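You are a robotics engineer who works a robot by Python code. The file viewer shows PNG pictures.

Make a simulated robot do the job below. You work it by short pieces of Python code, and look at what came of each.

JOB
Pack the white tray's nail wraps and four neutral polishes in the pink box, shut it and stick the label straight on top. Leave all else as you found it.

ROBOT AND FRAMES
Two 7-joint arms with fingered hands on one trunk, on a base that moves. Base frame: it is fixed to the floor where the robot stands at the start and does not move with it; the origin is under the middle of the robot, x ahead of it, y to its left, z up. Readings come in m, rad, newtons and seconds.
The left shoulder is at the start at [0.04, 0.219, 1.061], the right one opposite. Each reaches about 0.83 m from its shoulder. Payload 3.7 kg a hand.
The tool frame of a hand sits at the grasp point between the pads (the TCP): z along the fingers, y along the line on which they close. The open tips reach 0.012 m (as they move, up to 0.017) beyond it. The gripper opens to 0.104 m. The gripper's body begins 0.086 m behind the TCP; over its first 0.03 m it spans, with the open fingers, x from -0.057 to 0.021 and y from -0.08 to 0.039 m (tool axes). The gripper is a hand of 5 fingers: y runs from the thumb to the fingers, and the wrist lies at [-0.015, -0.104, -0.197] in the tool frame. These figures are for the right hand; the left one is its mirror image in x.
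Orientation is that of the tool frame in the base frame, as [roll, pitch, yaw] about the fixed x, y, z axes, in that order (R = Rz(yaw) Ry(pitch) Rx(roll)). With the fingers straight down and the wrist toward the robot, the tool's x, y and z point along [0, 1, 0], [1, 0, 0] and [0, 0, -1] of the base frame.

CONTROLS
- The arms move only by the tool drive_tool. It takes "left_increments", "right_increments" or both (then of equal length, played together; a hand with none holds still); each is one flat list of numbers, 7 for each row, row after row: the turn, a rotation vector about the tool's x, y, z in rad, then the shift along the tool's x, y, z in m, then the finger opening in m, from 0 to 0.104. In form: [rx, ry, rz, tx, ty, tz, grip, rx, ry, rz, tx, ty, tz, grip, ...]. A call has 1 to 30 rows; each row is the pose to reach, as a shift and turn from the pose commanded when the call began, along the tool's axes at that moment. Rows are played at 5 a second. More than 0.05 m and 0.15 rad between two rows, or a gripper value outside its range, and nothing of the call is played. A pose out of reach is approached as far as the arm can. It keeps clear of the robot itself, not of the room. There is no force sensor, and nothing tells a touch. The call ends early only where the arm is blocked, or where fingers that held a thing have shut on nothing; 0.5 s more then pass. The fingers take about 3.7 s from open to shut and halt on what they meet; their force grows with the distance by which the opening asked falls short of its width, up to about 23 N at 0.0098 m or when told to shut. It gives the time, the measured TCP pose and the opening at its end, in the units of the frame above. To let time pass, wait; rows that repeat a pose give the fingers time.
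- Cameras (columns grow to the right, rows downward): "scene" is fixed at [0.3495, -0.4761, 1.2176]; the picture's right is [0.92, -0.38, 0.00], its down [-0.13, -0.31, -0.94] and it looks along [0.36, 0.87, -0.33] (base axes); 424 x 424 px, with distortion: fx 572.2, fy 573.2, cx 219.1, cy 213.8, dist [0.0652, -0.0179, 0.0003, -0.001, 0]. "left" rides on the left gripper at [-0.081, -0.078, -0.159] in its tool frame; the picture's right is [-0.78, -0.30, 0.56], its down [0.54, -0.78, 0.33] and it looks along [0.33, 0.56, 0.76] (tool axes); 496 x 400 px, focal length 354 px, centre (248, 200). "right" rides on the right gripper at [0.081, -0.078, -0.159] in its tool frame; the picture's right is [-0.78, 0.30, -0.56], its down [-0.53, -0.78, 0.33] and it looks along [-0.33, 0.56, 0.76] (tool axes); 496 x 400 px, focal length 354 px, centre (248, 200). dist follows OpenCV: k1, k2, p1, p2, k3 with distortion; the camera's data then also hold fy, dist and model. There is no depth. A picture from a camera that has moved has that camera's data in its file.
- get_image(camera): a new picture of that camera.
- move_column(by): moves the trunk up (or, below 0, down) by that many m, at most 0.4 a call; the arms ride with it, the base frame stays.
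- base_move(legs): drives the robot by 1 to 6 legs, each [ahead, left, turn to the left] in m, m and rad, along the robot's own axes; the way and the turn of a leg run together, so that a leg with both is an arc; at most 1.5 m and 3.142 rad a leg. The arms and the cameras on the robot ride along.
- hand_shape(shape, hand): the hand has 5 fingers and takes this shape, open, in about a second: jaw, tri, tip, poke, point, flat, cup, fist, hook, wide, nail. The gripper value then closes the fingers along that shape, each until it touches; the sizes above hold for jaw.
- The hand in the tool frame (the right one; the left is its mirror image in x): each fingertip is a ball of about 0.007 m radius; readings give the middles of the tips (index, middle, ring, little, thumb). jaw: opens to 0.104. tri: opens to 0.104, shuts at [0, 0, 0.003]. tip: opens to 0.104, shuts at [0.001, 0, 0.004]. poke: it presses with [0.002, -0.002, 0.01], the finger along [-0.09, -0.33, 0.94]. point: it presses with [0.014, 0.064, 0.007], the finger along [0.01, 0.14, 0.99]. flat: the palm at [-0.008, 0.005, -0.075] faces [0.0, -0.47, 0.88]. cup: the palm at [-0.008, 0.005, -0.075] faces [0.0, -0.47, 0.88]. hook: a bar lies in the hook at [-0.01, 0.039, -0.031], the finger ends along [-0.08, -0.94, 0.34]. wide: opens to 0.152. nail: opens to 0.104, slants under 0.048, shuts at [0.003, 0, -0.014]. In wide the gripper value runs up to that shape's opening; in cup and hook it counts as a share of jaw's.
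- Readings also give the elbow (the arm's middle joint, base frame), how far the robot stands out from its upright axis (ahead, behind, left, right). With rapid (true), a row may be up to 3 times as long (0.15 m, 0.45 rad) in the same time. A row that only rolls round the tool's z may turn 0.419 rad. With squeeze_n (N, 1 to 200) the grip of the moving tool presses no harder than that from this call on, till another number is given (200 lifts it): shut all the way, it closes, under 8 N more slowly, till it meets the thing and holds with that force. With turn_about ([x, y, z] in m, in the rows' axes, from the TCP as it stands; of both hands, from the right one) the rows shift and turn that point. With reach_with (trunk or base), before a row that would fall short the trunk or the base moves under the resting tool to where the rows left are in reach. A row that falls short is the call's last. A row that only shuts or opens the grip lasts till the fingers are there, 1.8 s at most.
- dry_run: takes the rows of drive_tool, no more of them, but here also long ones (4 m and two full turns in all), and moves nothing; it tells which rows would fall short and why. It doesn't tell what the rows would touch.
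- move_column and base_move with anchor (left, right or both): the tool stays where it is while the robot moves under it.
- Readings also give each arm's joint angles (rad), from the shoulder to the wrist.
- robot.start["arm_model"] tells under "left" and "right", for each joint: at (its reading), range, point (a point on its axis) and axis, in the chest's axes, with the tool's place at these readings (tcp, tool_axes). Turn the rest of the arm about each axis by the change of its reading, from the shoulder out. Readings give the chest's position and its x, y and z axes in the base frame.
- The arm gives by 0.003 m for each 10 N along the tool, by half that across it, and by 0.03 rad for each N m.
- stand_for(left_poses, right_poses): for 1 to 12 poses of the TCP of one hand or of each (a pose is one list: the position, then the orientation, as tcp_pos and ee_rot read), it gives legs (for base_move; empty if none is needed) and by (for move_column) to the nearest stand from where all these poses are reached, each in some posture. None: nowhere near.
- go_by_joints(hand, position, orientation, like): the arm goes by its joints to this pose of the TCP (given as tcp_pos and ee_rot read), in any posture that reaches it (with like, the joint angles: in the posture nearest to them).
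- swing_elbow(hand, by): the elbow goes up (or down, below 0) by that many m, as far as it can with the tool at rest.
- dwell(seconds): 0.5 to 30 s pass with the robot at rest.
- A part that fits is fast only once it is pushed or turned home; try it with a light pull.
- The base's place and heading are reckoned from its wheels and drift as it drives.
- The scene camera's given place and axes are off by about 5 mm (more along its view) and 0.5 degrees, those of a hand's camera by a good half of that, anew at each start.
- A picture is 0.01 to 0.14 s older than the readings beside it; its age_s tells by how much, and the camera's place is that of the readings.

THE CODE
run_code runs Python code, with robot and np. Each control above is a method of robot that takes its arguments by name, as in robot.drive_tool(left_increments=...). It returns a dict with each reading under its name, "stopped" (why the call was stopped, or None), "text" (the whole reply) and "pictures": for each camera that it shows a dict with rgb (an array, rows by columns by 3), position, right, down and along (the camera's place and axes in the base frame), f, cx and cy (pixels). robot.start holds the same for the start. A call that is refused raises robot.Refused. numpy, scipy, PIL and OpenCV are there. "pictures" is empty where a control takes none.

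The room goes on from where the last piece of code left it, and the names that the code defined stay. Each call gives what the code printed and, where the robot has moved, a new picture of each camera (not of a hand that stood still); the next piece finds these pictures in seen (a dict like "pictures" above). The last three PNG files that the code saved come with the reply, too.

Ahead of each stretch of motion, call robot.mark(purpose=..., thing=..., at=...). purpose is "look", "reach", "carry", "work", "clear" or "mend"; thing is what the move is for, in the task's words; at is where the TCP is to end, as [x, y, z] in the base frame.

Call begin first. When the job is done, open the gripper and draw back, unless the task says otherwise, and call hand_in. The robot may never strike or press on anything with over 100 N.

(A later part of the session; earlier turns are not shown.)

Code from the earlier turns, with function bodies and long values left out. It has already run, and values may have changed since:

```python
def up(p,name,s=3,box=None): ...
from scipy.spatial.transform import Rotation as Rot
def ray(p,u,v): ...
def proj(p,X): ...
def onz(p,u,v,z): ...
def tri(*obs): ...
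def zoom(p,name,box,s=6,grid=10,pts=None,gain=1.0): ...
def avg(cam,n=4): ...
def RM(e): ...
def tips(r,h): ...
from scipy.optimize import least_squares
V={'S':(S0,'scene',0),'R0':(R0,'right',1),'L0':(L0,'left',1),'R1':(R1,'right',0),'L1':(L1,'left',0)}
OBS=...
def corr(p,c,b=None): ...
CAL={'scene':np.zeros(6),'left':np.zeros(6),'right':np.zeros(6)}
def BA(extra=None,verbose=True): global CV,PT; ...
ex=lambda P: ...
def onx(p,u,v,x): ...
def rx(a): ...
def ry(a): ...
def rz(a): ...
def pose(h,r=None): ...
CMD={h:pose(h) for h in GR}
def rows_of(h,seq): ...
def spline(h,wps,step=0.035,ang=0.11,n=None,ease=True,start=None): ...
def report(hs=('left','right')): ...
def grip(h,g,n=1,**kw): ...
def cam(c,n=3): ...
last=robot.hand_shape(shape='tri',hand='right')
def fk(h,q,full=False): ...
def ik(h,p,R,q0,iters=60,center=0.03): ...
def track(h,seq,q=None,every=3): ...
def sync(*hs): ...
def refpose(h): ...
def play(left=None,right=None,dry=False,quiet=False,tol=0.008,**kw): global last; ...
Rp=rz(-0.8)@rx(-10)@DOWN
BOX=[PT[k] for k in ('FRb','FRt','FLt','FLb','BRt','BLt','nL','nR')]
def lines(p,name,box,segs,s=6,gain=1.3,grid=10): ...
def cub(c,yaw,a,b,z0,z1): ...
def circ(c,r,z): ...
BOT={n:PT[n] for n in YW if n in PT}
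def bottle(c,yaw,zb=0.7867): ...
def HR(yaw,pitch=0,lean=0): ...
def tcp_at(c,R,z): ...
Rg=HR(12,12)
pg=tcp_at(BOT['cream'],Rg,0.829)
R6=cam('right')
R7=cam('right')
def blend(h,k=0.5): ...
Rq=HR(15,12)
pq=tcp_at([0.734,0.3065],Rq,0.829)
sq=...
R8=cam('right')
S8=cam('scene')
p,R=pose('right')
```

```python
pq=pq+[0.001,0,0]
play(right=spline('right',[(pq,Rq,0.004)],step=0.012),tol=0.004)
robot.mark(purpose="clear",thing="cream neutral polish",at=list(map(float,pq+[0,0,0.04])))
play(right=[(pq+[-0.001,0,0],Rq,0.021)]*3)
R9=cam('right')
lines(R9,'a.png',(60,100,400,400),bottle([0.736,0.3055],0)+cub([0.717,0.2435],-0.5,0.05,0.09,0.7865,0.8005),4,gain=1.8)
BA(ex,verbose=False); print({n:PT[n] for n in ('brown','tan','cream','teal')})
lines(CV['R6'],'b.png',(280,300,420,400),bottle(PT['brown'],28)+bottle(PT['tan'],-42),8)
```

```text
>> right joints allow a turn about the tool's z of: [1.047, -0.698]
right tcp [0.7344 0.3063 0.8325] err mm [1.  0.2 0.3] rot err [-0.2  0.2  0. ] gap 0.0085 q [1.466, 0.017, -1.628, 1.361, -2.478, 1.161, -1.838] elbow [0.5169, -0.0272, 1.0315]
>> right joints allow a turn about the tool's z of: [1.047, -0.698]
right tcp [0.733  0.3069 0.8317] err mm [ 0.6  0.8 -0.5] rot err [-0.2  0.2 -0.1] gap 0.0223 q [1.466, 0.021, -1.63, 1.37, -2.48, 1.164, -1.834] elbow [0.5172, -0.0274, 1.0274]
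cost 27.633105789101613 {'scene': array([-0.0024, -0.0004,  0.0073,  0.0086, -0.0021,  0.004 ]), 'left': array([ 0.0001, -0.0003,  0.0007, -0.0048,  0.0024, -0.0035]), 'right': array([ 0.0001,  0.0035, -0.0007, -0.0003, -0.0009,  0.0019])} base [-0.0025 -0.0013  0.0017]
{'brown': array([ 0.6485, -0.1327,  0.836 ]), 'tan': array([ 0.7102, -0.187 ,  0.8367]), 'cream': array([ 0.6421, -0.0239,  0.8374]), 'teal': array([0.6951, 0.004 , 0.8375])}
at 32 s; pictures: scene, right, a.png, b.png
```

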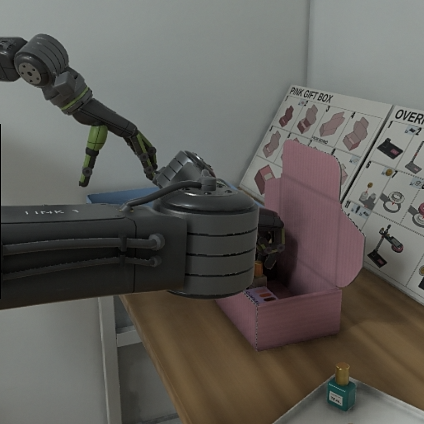

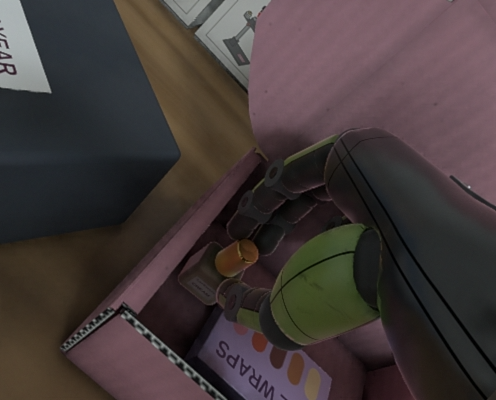

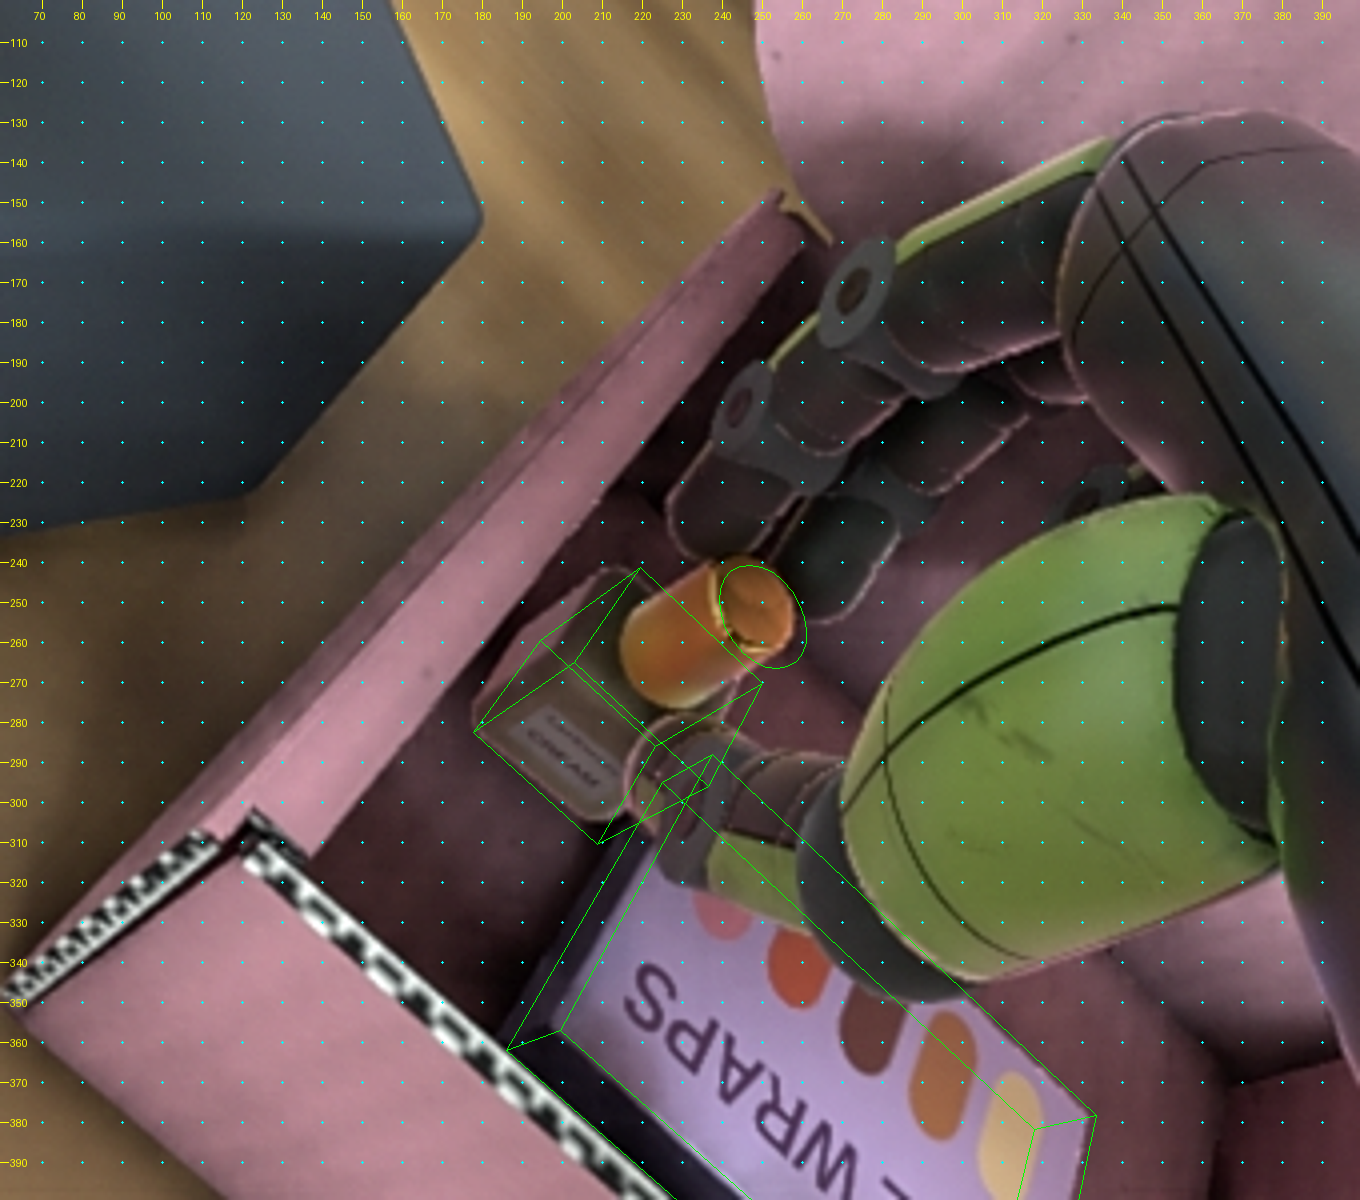

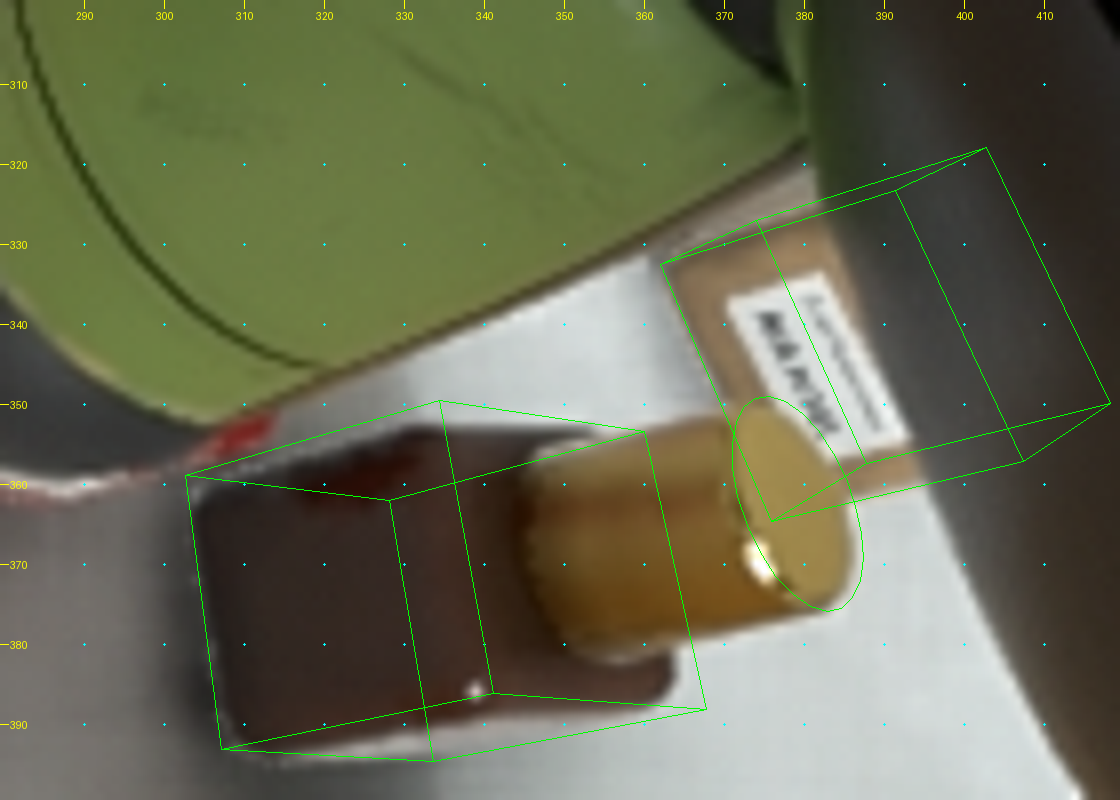

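```python
def intool(c,p,R,u,v,x):
    o,d=ray(c,u,v); o=R.T@(o-p); d=R.T@d; return o+d*(x-o[0])/d[0]
p,R=pose('right')
for nm,uv,x in [('IP45',(224,323),.01),('IP22',(231,302),.01),('IP8',(235,286),.01),('DIP22',(243,201),.018),('PIP22',(272,172),.019)]: print(nm,intool(R9,p,R,*uv,x))
lines(CV['R6'],'a.png',(280,300,420,400),bottle(PT['brown'],118),8)
lines(CV['R2'],'b.png',(40,300,290,400),bottle(PT['brown'],118)+bottle(PT['tan'],-42)+bottle(BOT['grey'],-72),6)
Rg=HR(20,0,-3); pg=tcp_at(PT['brown'],Rg,0.8305)
p0,R0_=CMD['right']
sq=spline('right',[(p0+[-0.002,0,0.035],R0_,0.022),([0.70,0.17,0.893],HR(16,8,0),0.03),(pg+[0.001,0.006,0.04],Rg,0.034),(pg,Rg,0.034)],step=0.03)
track('right',sq,every=6);play(right=sq,dry=True)
```

```text
IP45 [ 0.01   -0.0418 -0.0254]
IP22 [ 0.01   -0.0325 -0.0253]
IP8 [ 0.01   -0.0247 -0.0239]
DIP22 [ 0.018   0.0215 -0.0163]
PIP22 [ 0.019   0.0292 -0.0394]
0 [ 1.54  0.02 -1.68  1.38 -2.41  1.15 -1.8 ] 0.0 elbow [ 0.52 -0.03  1.05] wrist [0.6  0.25 1.02]
6 [ 1.76  0.29 -1.79  1.7  -2.21  1.1  -1.78] 0.0 elbow [ 0.51 -0.11  1.12] wrist [0.58 0.16 1.07]
12 [ 1.81  1.05 -1.81  2.03 -2.    0.97 -2.33] 0.0 elbow [ 0.37 -0.31  1.1 ] wrist [ 0.56 -0.08  1.08]
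18 [ 1.73  1.28 -1.76  1.96 -1.84  0.93 -2.72] 0.0 elbow [ 0.31 -0.34  1.08] wrist [ 0.55 -0.17  1.06]
20 [ 1.65  1.28 -1.77  1.95 -1.91  0.86 -2.7 ] 0.0 elbow [ 0.31 -0.34  1.07] wrist [ 0.55 -0.17  1.03]
21 rows: every row is in reach
right fingertips at the last pose, as now bent (base frame): [[0.661, -0.119, 0.829], [0.668, -0.135, 0.831], [0.649, -0.156, 0.89], [0.65, -0.167, 0.897], [0.631, -0.139, 0.83]]
at 32 s; pictures: scene, a.png, b.png
```

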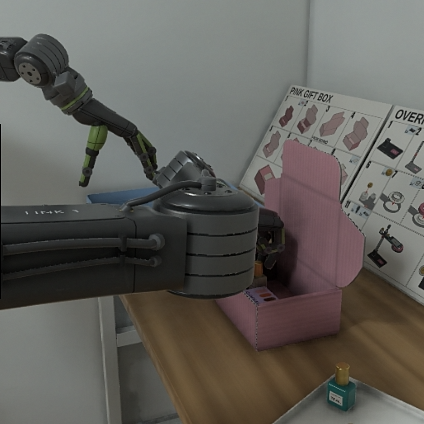

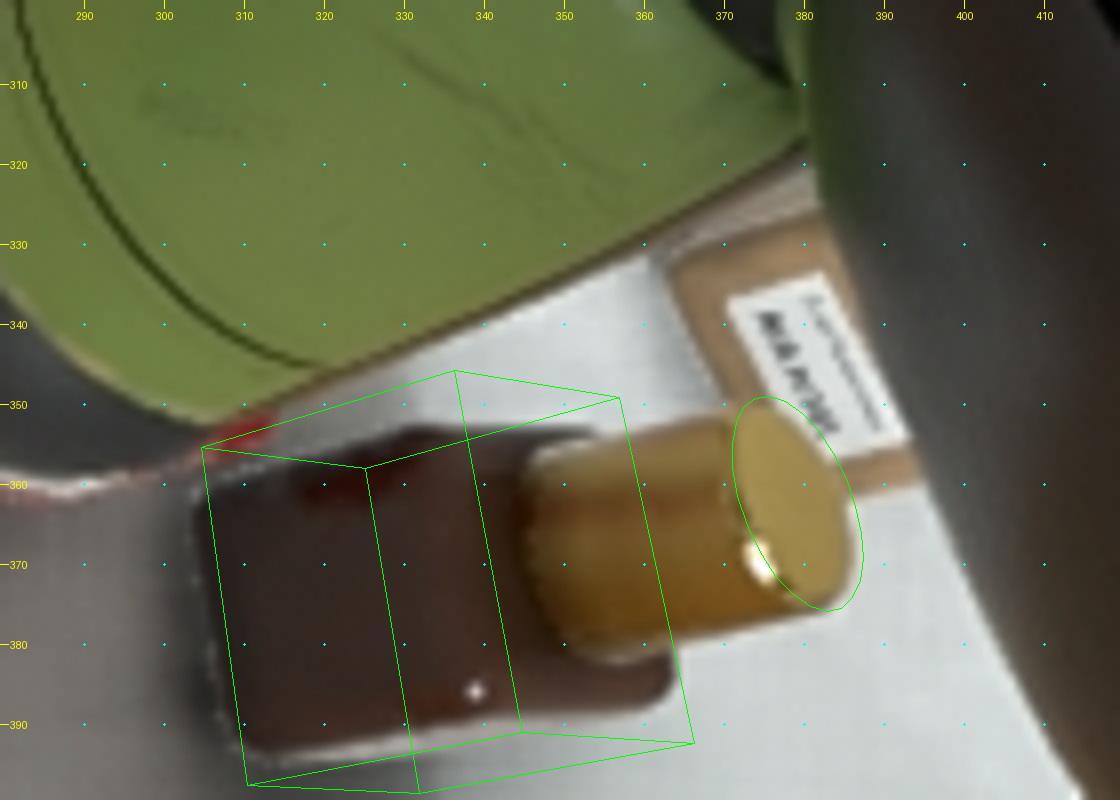

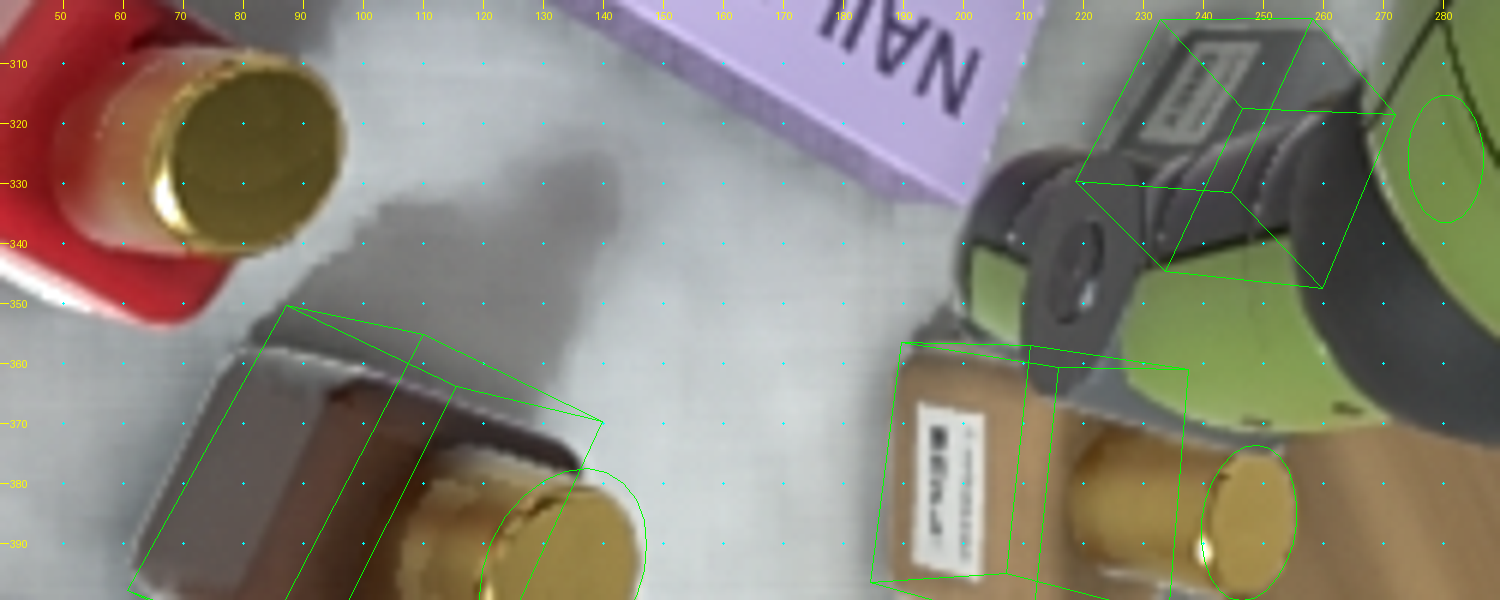

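```python
blend('right',0.3)
Rg=HR(-50,0,0); pg=tcp_at(PT['brown']+[0.0005,0.0003,0],Rg,0.8305)
p0,R0_=CMD['right']
sq=spline('right',[(p0+[-0.002,0,0.035],R0_,0.022),([0.70,0.17,0.893],HR(-2,8,0),0.03),(pg+[0.001,0.006,0.04],HR(-48),0.034),(pg,Rg,0.034)],step=0.03)
track('right',sq,every=6)
robot.mark(purpose="reach",thing="brown neutral polish",at=list(map(float,pg)))
play(right=sq,tol=0.005)
R10=cam('right')
lines(R10,'a.png',(60,60,400,400),bottle(PT['brown'],33)+bottle(PT['tan'],-42)+bottle(BOT['grey'],-72),4)
```

```text
0 [ 1.54  0.02 -1.68  1.38 -2.41  1.15 -1.8 ] 0.0 elbow [ 0.52 -0.03  1.05] wrist [0.6  0.25 1.02]
6 [ 1.78  0.2  -1.81  1.66 -2.2   1.28 -1.56] 0.0 elbow [ 0.51 -0.09  1.13] wrist [0.58 0.19 1.07]
12 [ 1.88  0.79 -1.9   2.03 -2.12  1.49 -1.35] 0.0 elbow [ 0.43 -0.25  1.13] wrist [0.55 0.01 1.08]
18 [ 1.84  0.96 -1.91  1.98 -2.1   1.59 -1.26] 0.0 elbow [ 0.39 -0.29  1.11] wrist [ 0.57 -0.06  1.06]
20 [ 1.77  0.96 -1.93  1.97 -2.16  1.57 -1.21] 0.0 elbow [ 0.4  -0.29  1.09] wrist [ 0.57 -0.06  1.03]
>> right joints allow a turn about the tool's z of: [4.712, -1.222]
right tcp [ 0.6475 -0.1302  0.8311] err mm [-0.9  1.4 -2.9] rot err [ 0.1 -0.2  0.2] gap 0.0343 q [1.473, 0.986, -1.552, 1.979, -2.267, 1.714, -1.312] elbow [0.3914, -0.2969, 1.044]
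at 37 s; pictures: scene, right, a.png
```

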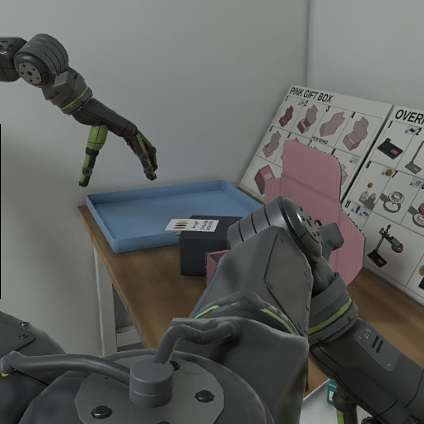

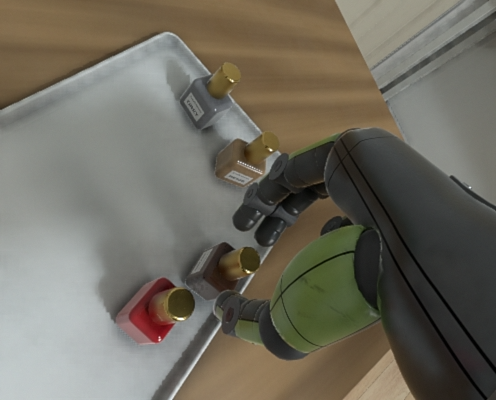

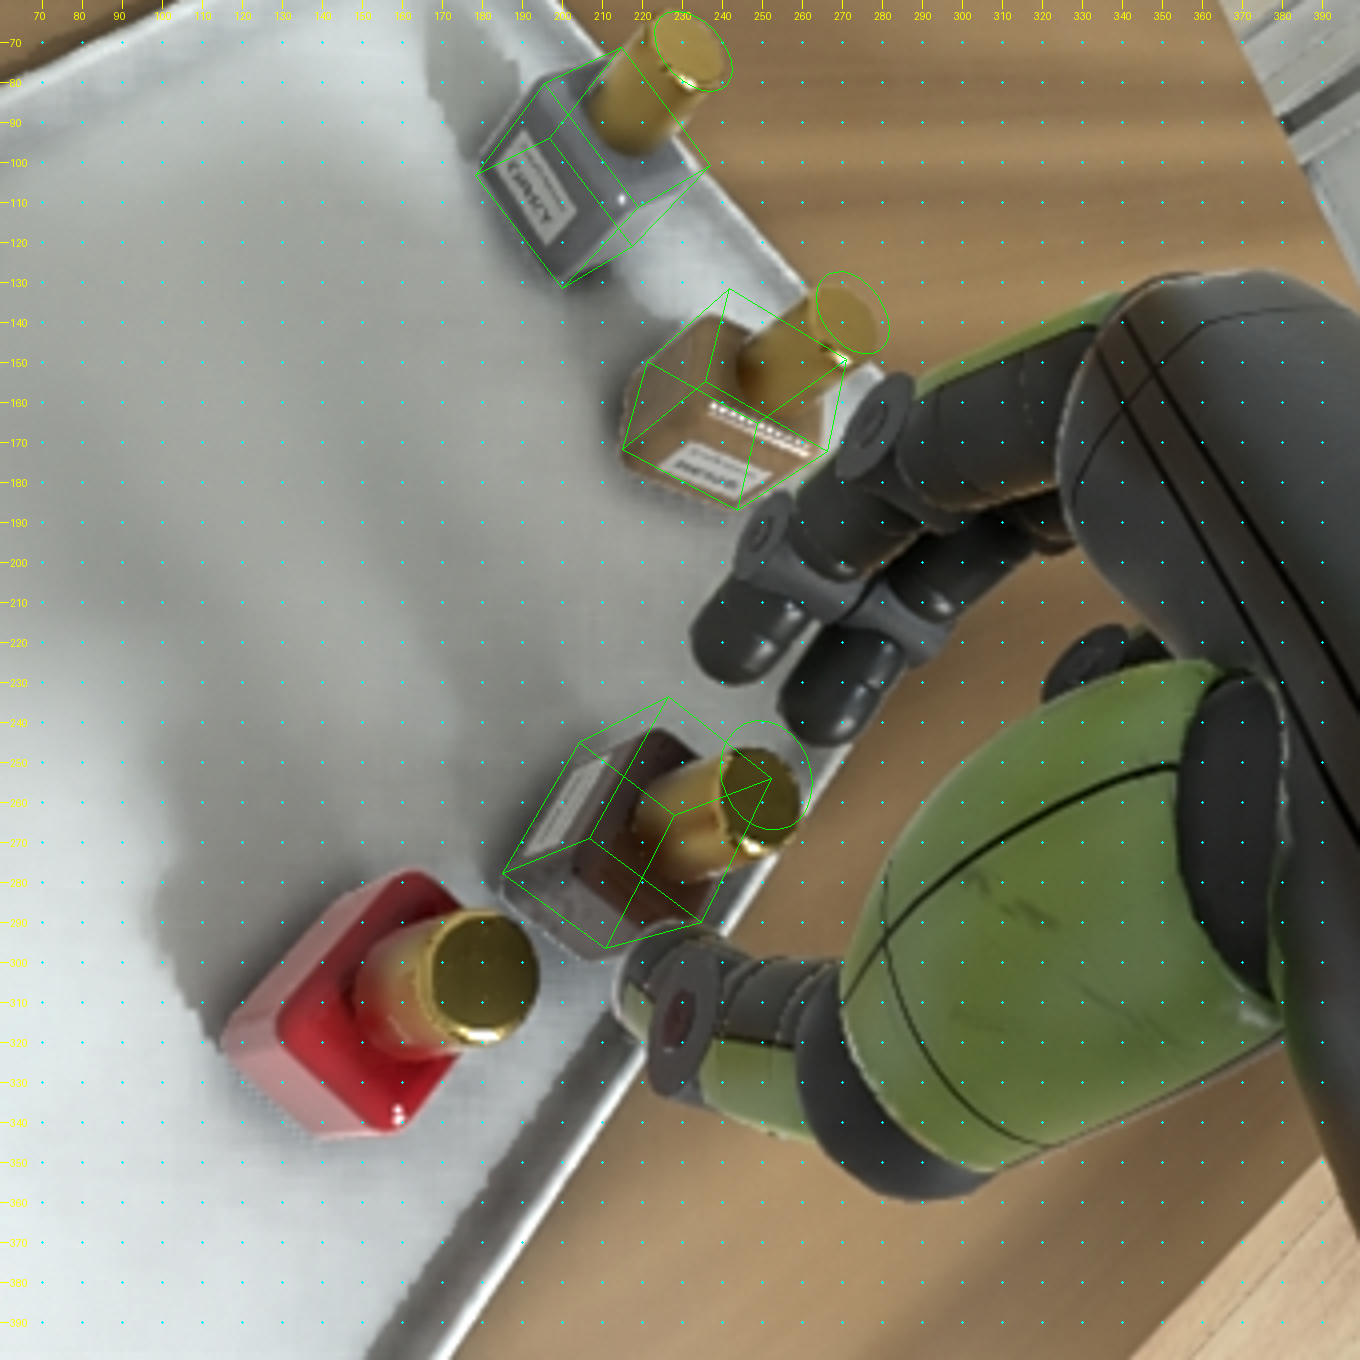

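```python
def captool(c,u,v,z):
    p,R=pose('right'); o,d=ray(c,u,v); o=R.T@(o-p); d=R.T@d; return o+d*(z-o[2])/d[2]
print(pose('right')[1].T@(R10['raw']['position']-pose('right')[0]))
for z in(-0.003,-0.0045,-0.006): print(captool(R10,249.7,259,z))
V['R10']=(R10['raw'],'right',0); OBS['brown']['R10']=(249.7,259);OBS['tan']['R10']=(270.5,141);OBS['red']['R10']=(180,303.5);OBS['grey']={'R0':(344,104),'R10':(231.5,72)}
blend('right')
c=captool(R10,249.7,259,-0.0045); p0,R0_=CMD['right']
d=R0_@np.clip([c[0],c[1]-0.001,0],-0.002,0.002)
play(right=[(p0+d+[0,0,0.0012],R0_,0.004)]*4,squeeze_n=7)
print(last['right_fingertips'],CMD['right'][0])
```

```text
[ 0.0819 -0.0785 -0.1609]
[-0.0026  0.0006 -0.003 ]
[-0.0018 -0.0001 -0.0045]
[-0.001  -0.0009 -0.006 ]
>> right joints allow a turn about the tool's z of: [4.712, -1.222]
right tcp [ 0.6453 -0.1322  0.8341] err mm [-0.5 -1.   0.4] rot err [ 0.  -0.1  0.1] gap 0.0119 q [1.475, 0.991, -1.55, 1.986, -2.265, 1.717, -1.312] elbow [0.3888, -0.2951, 1.0416]
[[0.0081, 0.0111, 0.0029], [-0.0089, 0.0113, 0.0041], [-0.0245, -0.007, -0.056], [-0.0355, -0.0093, -0.0619], [-0.0002, -0.0165, 0.0041]] [ 0.6458 -0.1312  0.8337]
at 39 s; pictures: scene, right
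```

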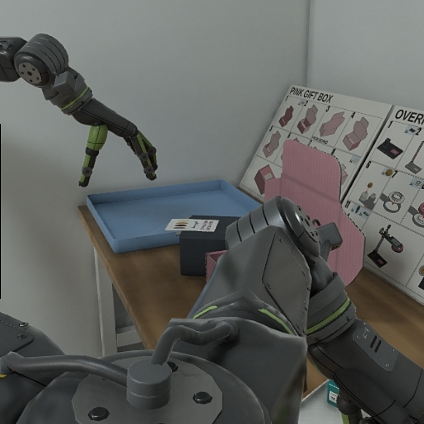

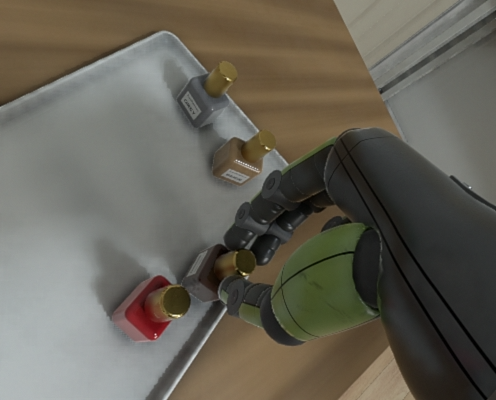

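```python
p0,R0_=CMD['right']
Rq=HR(7); pq=np.array([0.7055,0.3052,0.8335])
robot.mark(purpose="carry",thing="brown neutral polish",at=list(map(float,pq)))
sq=spline('right',[(p0+[0,0.001,0.062],R0_,0.004),([0.675,0.08,0.925],HR(-18),0.004),([0.703,0.27,0.912],HR(5),0.004),(pq+[0,0,0.032],Rq,0.004)],step=0.032)
play(right=sq)
R11=cam('right');S11=cam('scene')
p,R=pose('right')
WR=cub([0.717,0.2445],-0.5,0.05,0.09,0.7865,0.8005)
lines(R11,'a.png',(60,100,400,400),bottle(p+R@[0,-0.002,0.0035],90,0.7867+0.032)+WR+bottle([0.7355,0.307],0),4,gain=1.8)
print(last['right_fingertips'])
```

```text
>> right joints allow a turn about the tool's z of: [0.873, -0.873]
right tcp [0.7076 0.3023 0.865 ] err mm [ 2.1 -2.9 -0.5] rot err [-0.3 -0.  -0.1] gap 0.0067 q [1.567, -0.049, -1.552, 1.283, -2.194, 1.374, -1.873] elbow [0.5131, -0.0063, 1.0562]
[[0.0092, 0.0089, 0.0044], [-0.0093, 0.0072, 0.0029], [-0.0256, -0.0049, -0.0641], [-0.037, -0.006, -0.0698], [-0.0003, -0.0136, 0.0029]]
at 44 s; pictures: scene, right, a.png
```

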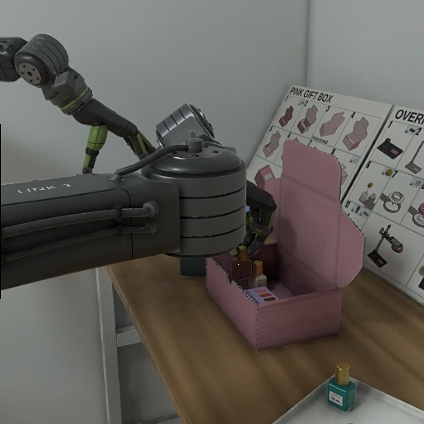

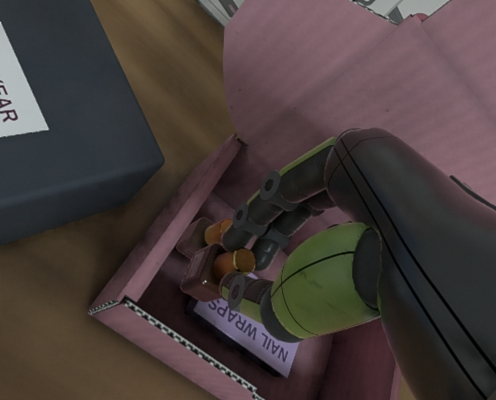

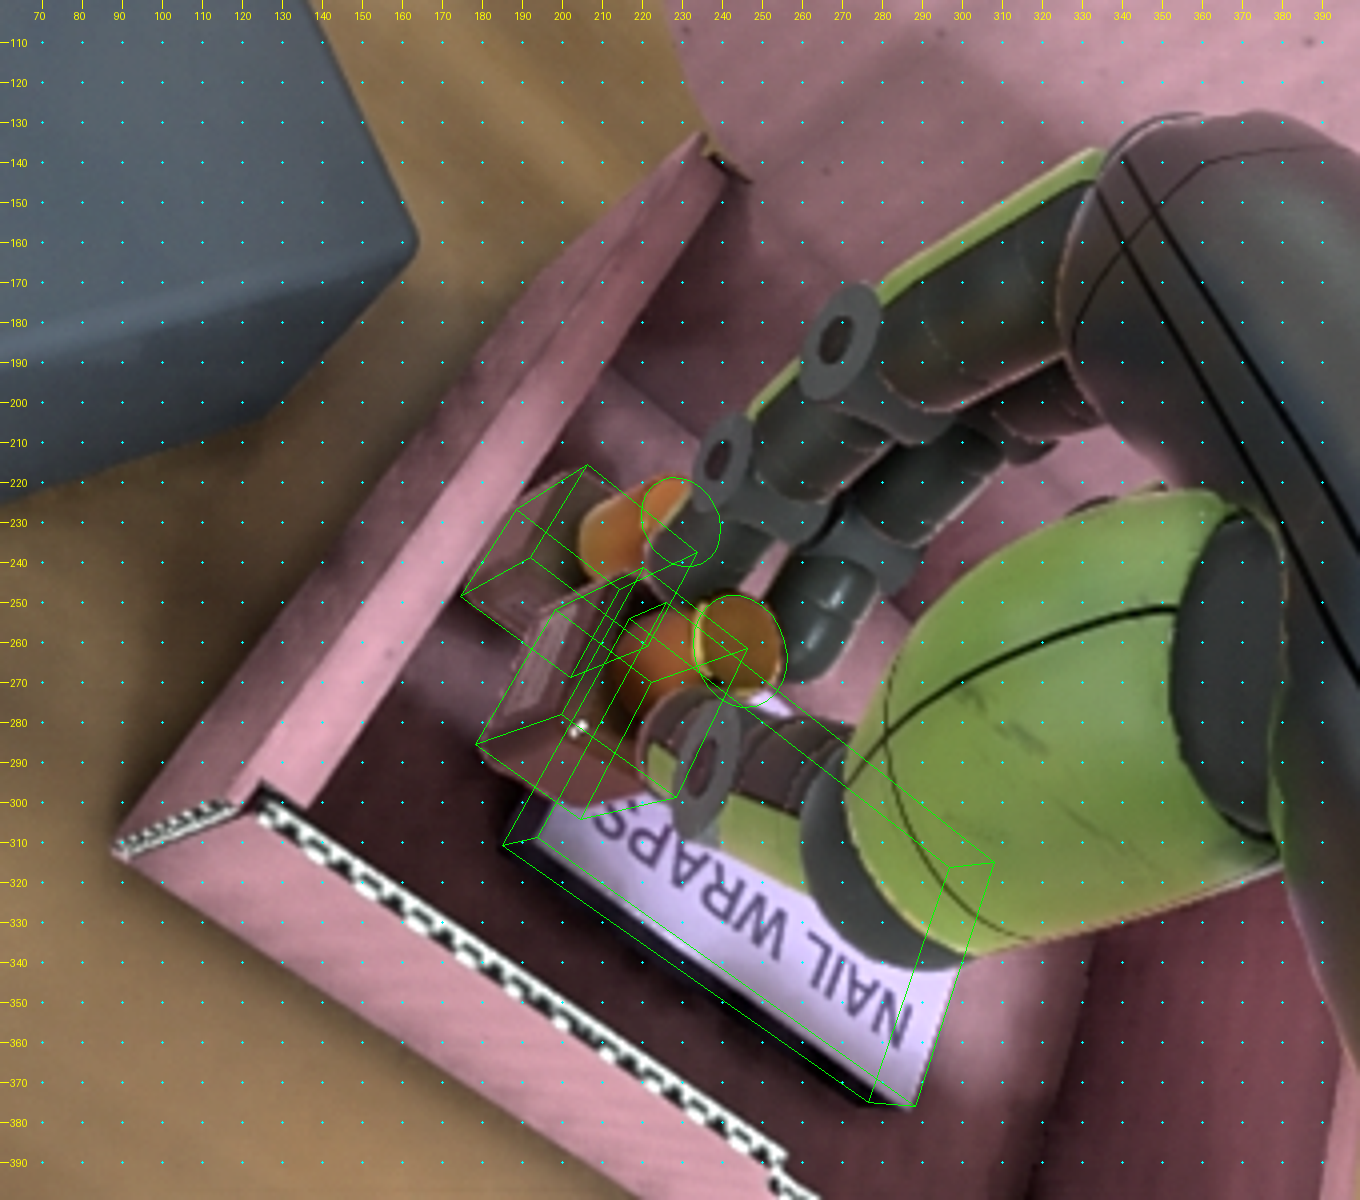

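```python
blend('right',0.9)
pq=np.array([0.7045,0.3048,0.8335])
play(right=spline('right',[(pq+[0,0,0.018],Rq,0.004),(pq,Rq,0.004)],step=0.012),tol=0.004)
robot.mark(purpose="clear",thing="brown neutral polish",at=list(map(float,pq+[0,0,0.04])))
play(right=[(pq+[-0.0005,0,0],Rq,0.019)]*3)
R12=cam('right')
lines(R12,'a.png',(60,100,400,400),bottle([0.7025,0.3045],90)+bottle([0.7355,0.307],0),4,gain=1.8)
BA(ex,verbose=False); print({n:PT[n] for n in ('grey','tan')})
```

```text
>> right joints allow a turn about the tool's z of: [0.873, -0.873]
right tcp [0.7042 0.3068 0.8342] err mm [-0.3  2.   0.7] rot err [ 0.1 -0.1 -0.2] gap 0.0071 q [1.518, -0.052, -1.593, 1.293, -2.239, 1.335, -1.826] elbow [0.517, -0.0048, 1.0431]
>> right joints allow a turn about the tool's z of: [0.873, -0.873]
right tcp [0.7045 0.3068 0.8341] err mm [0.5 2.  0.6] rot err [ 0.2 -0.1 -0.2] gap 0.016 q [1.518, -0.052, -1.593, 1.293, -2.239, 1.335, -1.826] elbow [0.517, -0.0048, 1.0431]
cost 32.84699969807218 {'scene': array([-0.0028, -0.0008,  0.0121,  0.0089, -0.001 ,  0.004 ]), 'left': array([-0.0009, -0.0009,  0.0022, -0.0042,  0.0019, -0.0036]), 'right': array([-0.0005,  0.0009, -0.0002, -0.0018, -0.0012,  0.0022])} base [-0.0022 -0.0004  0.0015]
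{'grey': array([ 0.763 , -0.1789,  0.836 ]), 'tan': array([ 0.7108, -0.1845,  0.8368])}
at 47 s; pictures: scene, right, a.png
```

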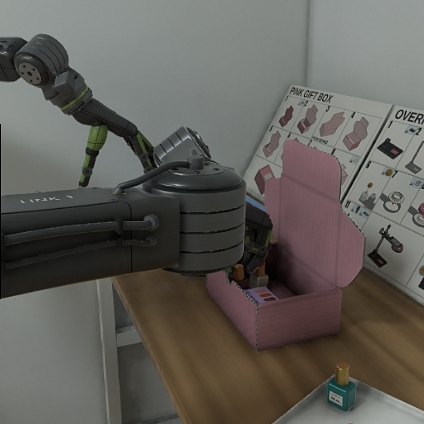

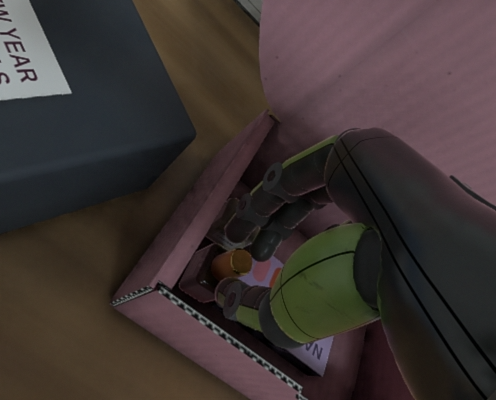

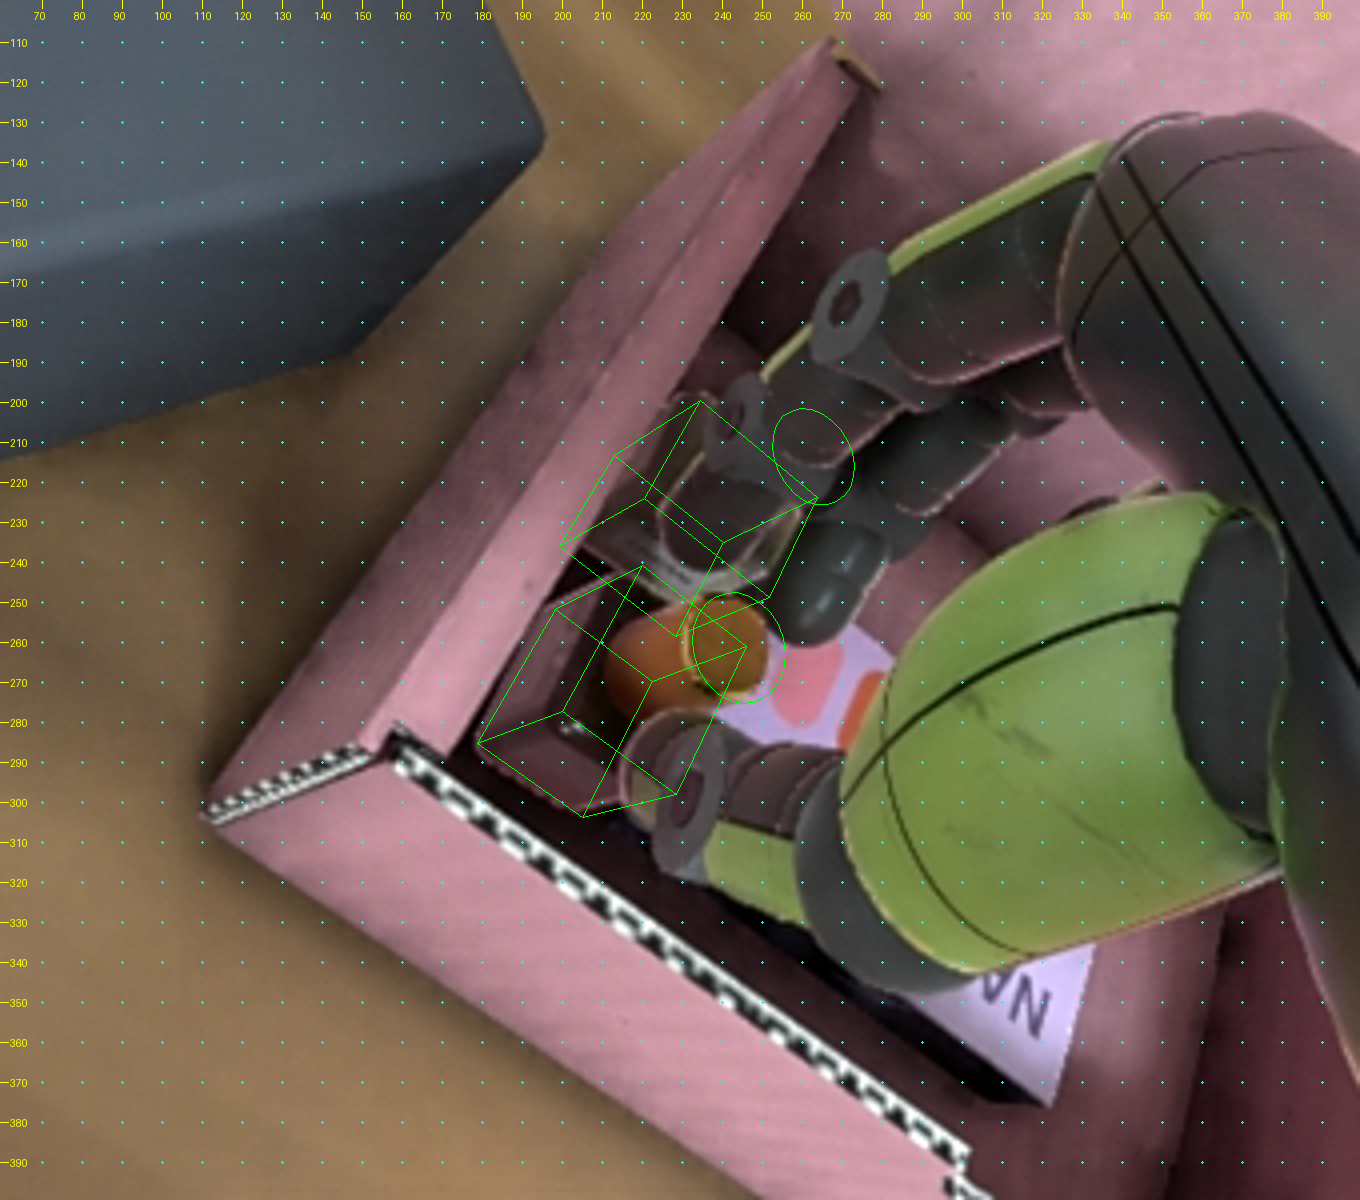

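```python
import inspect
def BA(extra=None,verbose=True):
    global PT,CV
    names=list(OBS); vn=[v for v in V if V[v][1]!='scene']
    X0=[tri(*[(V[v][0],*uv) for v,uv in OBS[n].items()])[0] for n in names]
    def unpack(x):
        cal={'scene':x[0:6],'left':x[6:12],'right':x[12:18]}; b=x[18:21]; e=x[21:21+6*len(vn)].reshape(-1,6)
        cv={v:corr(p,cal[c]+(e[vn.index(v)] if v in vn else 0),b if bb else None) for v,(p,c,bb) in V.items()}
        return cal,b,e,cv,dict(zip(names,x[21+6*len(vn):].reshape(-1,3)))
    def f(x):
        cal,b,e,cv,P=unpack(x); res=[]
        for v in V:
            ns=[n for n in names if v in OBS[n]]
            if ns: res+=list(((proj(cv[v],[P[n] for n in ns])-[OBS[n][v] for n in ns])/0.6).ravel())
        res+=list(cal['scene']/[.004,.004,.008,.007,.007,.007])
        for h in('left','right'): res+=list(cal[h]/[.002,.002,.003,.004,.004,.004])
        res+=list(b/[.004,.004,.005]); res+=list((e/[.0011,.0011,.0011,.001,.001,.001]).ravel())
        if extra: res+=list(extra(P))
        return np.array(res)
    s=least_squares(f,np.r_[np.zeros(21+6*len(vn)),np.ravel(X0)],loss='soft_l1',f_scale=2,x_scale=0.01)
    cal,b,e,CV,PT=unpack(s.x); CAL.update(cal)
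    print('cost',s.cost,cal,'base',b)
BA(ex); print({n:PT[n] for n in ('grey','tan')})
blend('right',0.6)
Rg=HR(-40,12,0); pg=tcp_at(PT['tan'],Rg,0.829)
p0,R0_=CMD['right']
sq=spline('right',[(p0+[0,0,0.035],R0_,0.019),([0.70,0.17,0.893],HR(-5,4,0),0.03),(pg+[-0.001,0.006,0.04],HR(-38,12),0.034),(pg,Rg,0.034)],step=0.032)
robot.mark(purpose="reach",thing="beige neutral polish",at=list(map(float,pg)))
play(right=sq,tol=0.005)
R13=cam('right')
lines(R13,'a.png',(100,120,400,400),bottle(PT['tan'],-42)+bottle(PT['grey'],-72),4)
```

```text
cost 27.921830963943755 {'scene': array([-0.0024, -0.0008,  0.0106,  0.0094, -0.0015,  0.004 ]), 'left': array([-0.0007, -0.0007,  0.0015, -0.0036,  0.0018, -0.0034]), 'right': array([-0.0005,  0.001 , -0.0002, -0.0015,  0.    ,  0.0023])} base [-0.0022 -0.0002  0.0014]
{'grey': array([ 0.7632, -0.1791,  0.8361]), 'tan': array([ 0.7112, -0.1849,  0.8369])}
>> right joints allow a turn about the tool's z of: [4.887, -1.047]
right tcp [ 0.71   -0.1841  0.8309] err mm [ 0.1 -0.3 -1.3] rot err [0.  0.3 0.3] gap 0.0333 q [1.475, 1.037, -1.632, 1.852, -2.519, 1.449, -1.513] elbow [0.3781, -0.305, 1.0417]
at 52 s; pictures: scene, right, a.png
```

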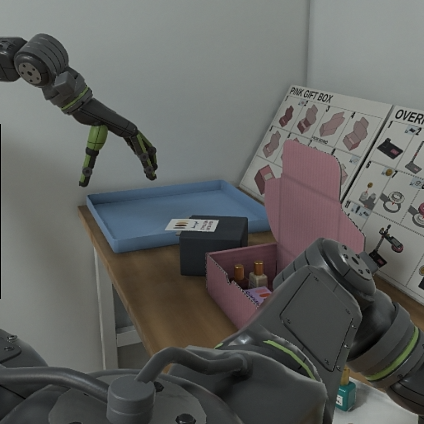

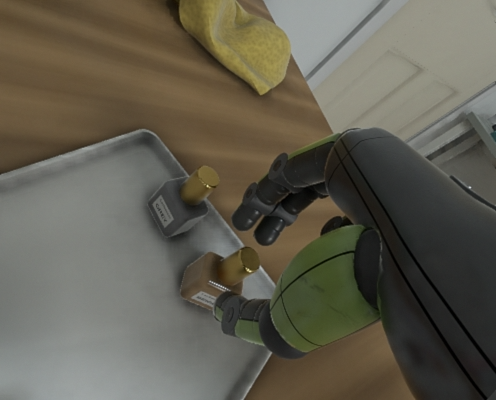

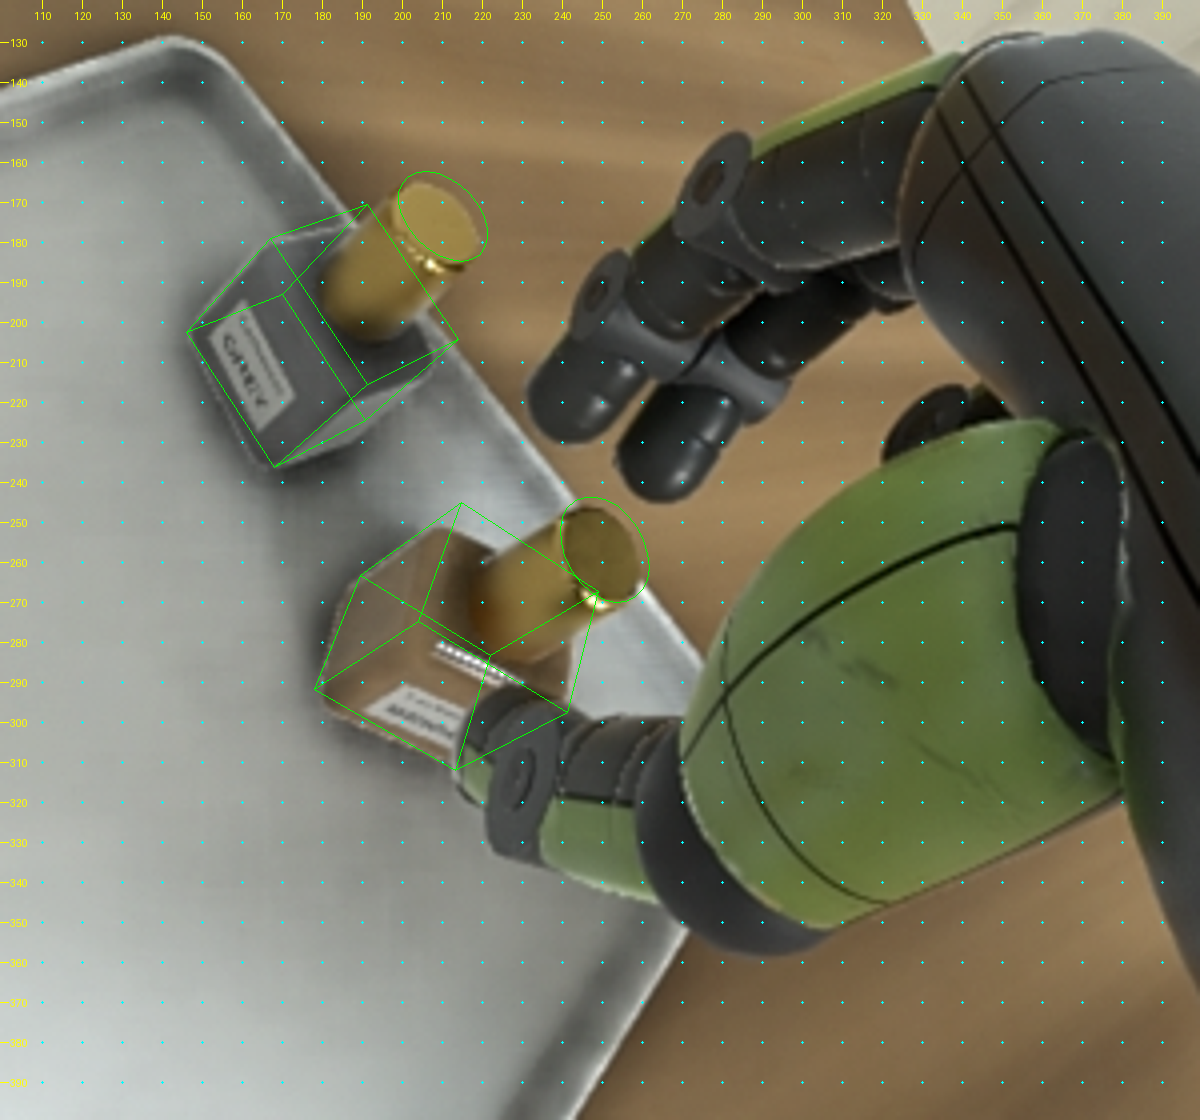

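```python
V['R13']=(R13['raw'],'right',0);OBS['tan']['R13']=(249,259);OBS['grey']['R13']=(208,176)
blend('right',0.4); p0,R0_=CMD['right']; p0=p0+R0_@[-0.0007,-0.0005,0]
play(right=[(p0,R0_,0.004)]*4,squeeze_n=7); print(last['right_fingertips'])
assert last['right_finger_gap']>0.0055
Rq=HR(-2,12); pq=np.array([0.7335,0.182,p0[2]-0.0003])
robot.mark(purpose="carry",thing="beige neutral polish",at=list(map(float,pq)))
sq=spline('right',[(p0+[0,0.002,0.055],R0_,0.004),([0.712,0.03,0.922],HR(-18,12),0.004),([0.722,0.172,0.912],Rq,0.004),(pq+[-0.002,0,0.032],Rq,0.004)],step=0.032)
print([s[0] for s in sq[-7:]])
play(right=sq)
R14=cam('right');S14=cam('scene')
p,R=pose('right')
lines(R14,'a.png',(60,100,400,400),bottle(p+R@[0,0,0.0035],0,0.7867+0.032)+WR,4,gain=1.8)
zoom(S14,'b.png',(190,130,380,360),6,gain=1.4,pts=BOX+[[0.7855,0.175,z] for z in np.arange(0.86,0.95,0.01)])
print(last['right_fingertips'])
```

```text
>> right joints allow a turn about the tool's z of: [4.887, -1.047]
right tcp [ 0.7091 -0.1833  0.832 ] err mm [0.  0.9 0.4] rot err [0.  0.2 0.2] gap 0.0093 q [1.475, 1.038, -1.632, 1.855, -2.519, 1.45, -1.513] elbow [0.3781, -0.305, 1.0417]
[[0.0089, 0.0119, 0.0046], [-0.0087, 0.0084, 0.0032], [-0.0249, -0.007, -0.0636], [-0.0354, -0.0083, -0.0687], [0.0003, -0.0127, 0.0035]]
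[array([0.7162, 0.1241, 0.919 ]), array([0.7185, 0.1514, 0.9165]), array([0.7208, 0.1675, 0.9136]), array([0.7231, 0.1745, 0.909 ]), array([0.7259, 0.1787, 0.8952]), array([0.7288, 0.1812, 0.8788]), array([0.7315, 0.182 , 0.8633])]
>> right joints allow a turn about the tool's z of: [1.92, -1.047]
right tcp [0.7311 0.1836 0.8639] err mm [-0.4  1.6  0.6] rot err [-0.1 -0.2 -0.4] gap 0.0088 q [1.532, 0.284, -1.607, 1.665, -2.471, 1.429, -1.635] elbow [0.5089, -0.1078, 1.0467]
[[0.0089, 0.0119, 0.0046], [-0.0084, 0.0092, 0.0041], [-0.0246, -0.0032, -0.0641], [-0.0368, -0.0053, -0.0698], [-0.0013, -0.0124, 0.0031]]
at 59 s; pictures: scene, right, a.png, b.png
```

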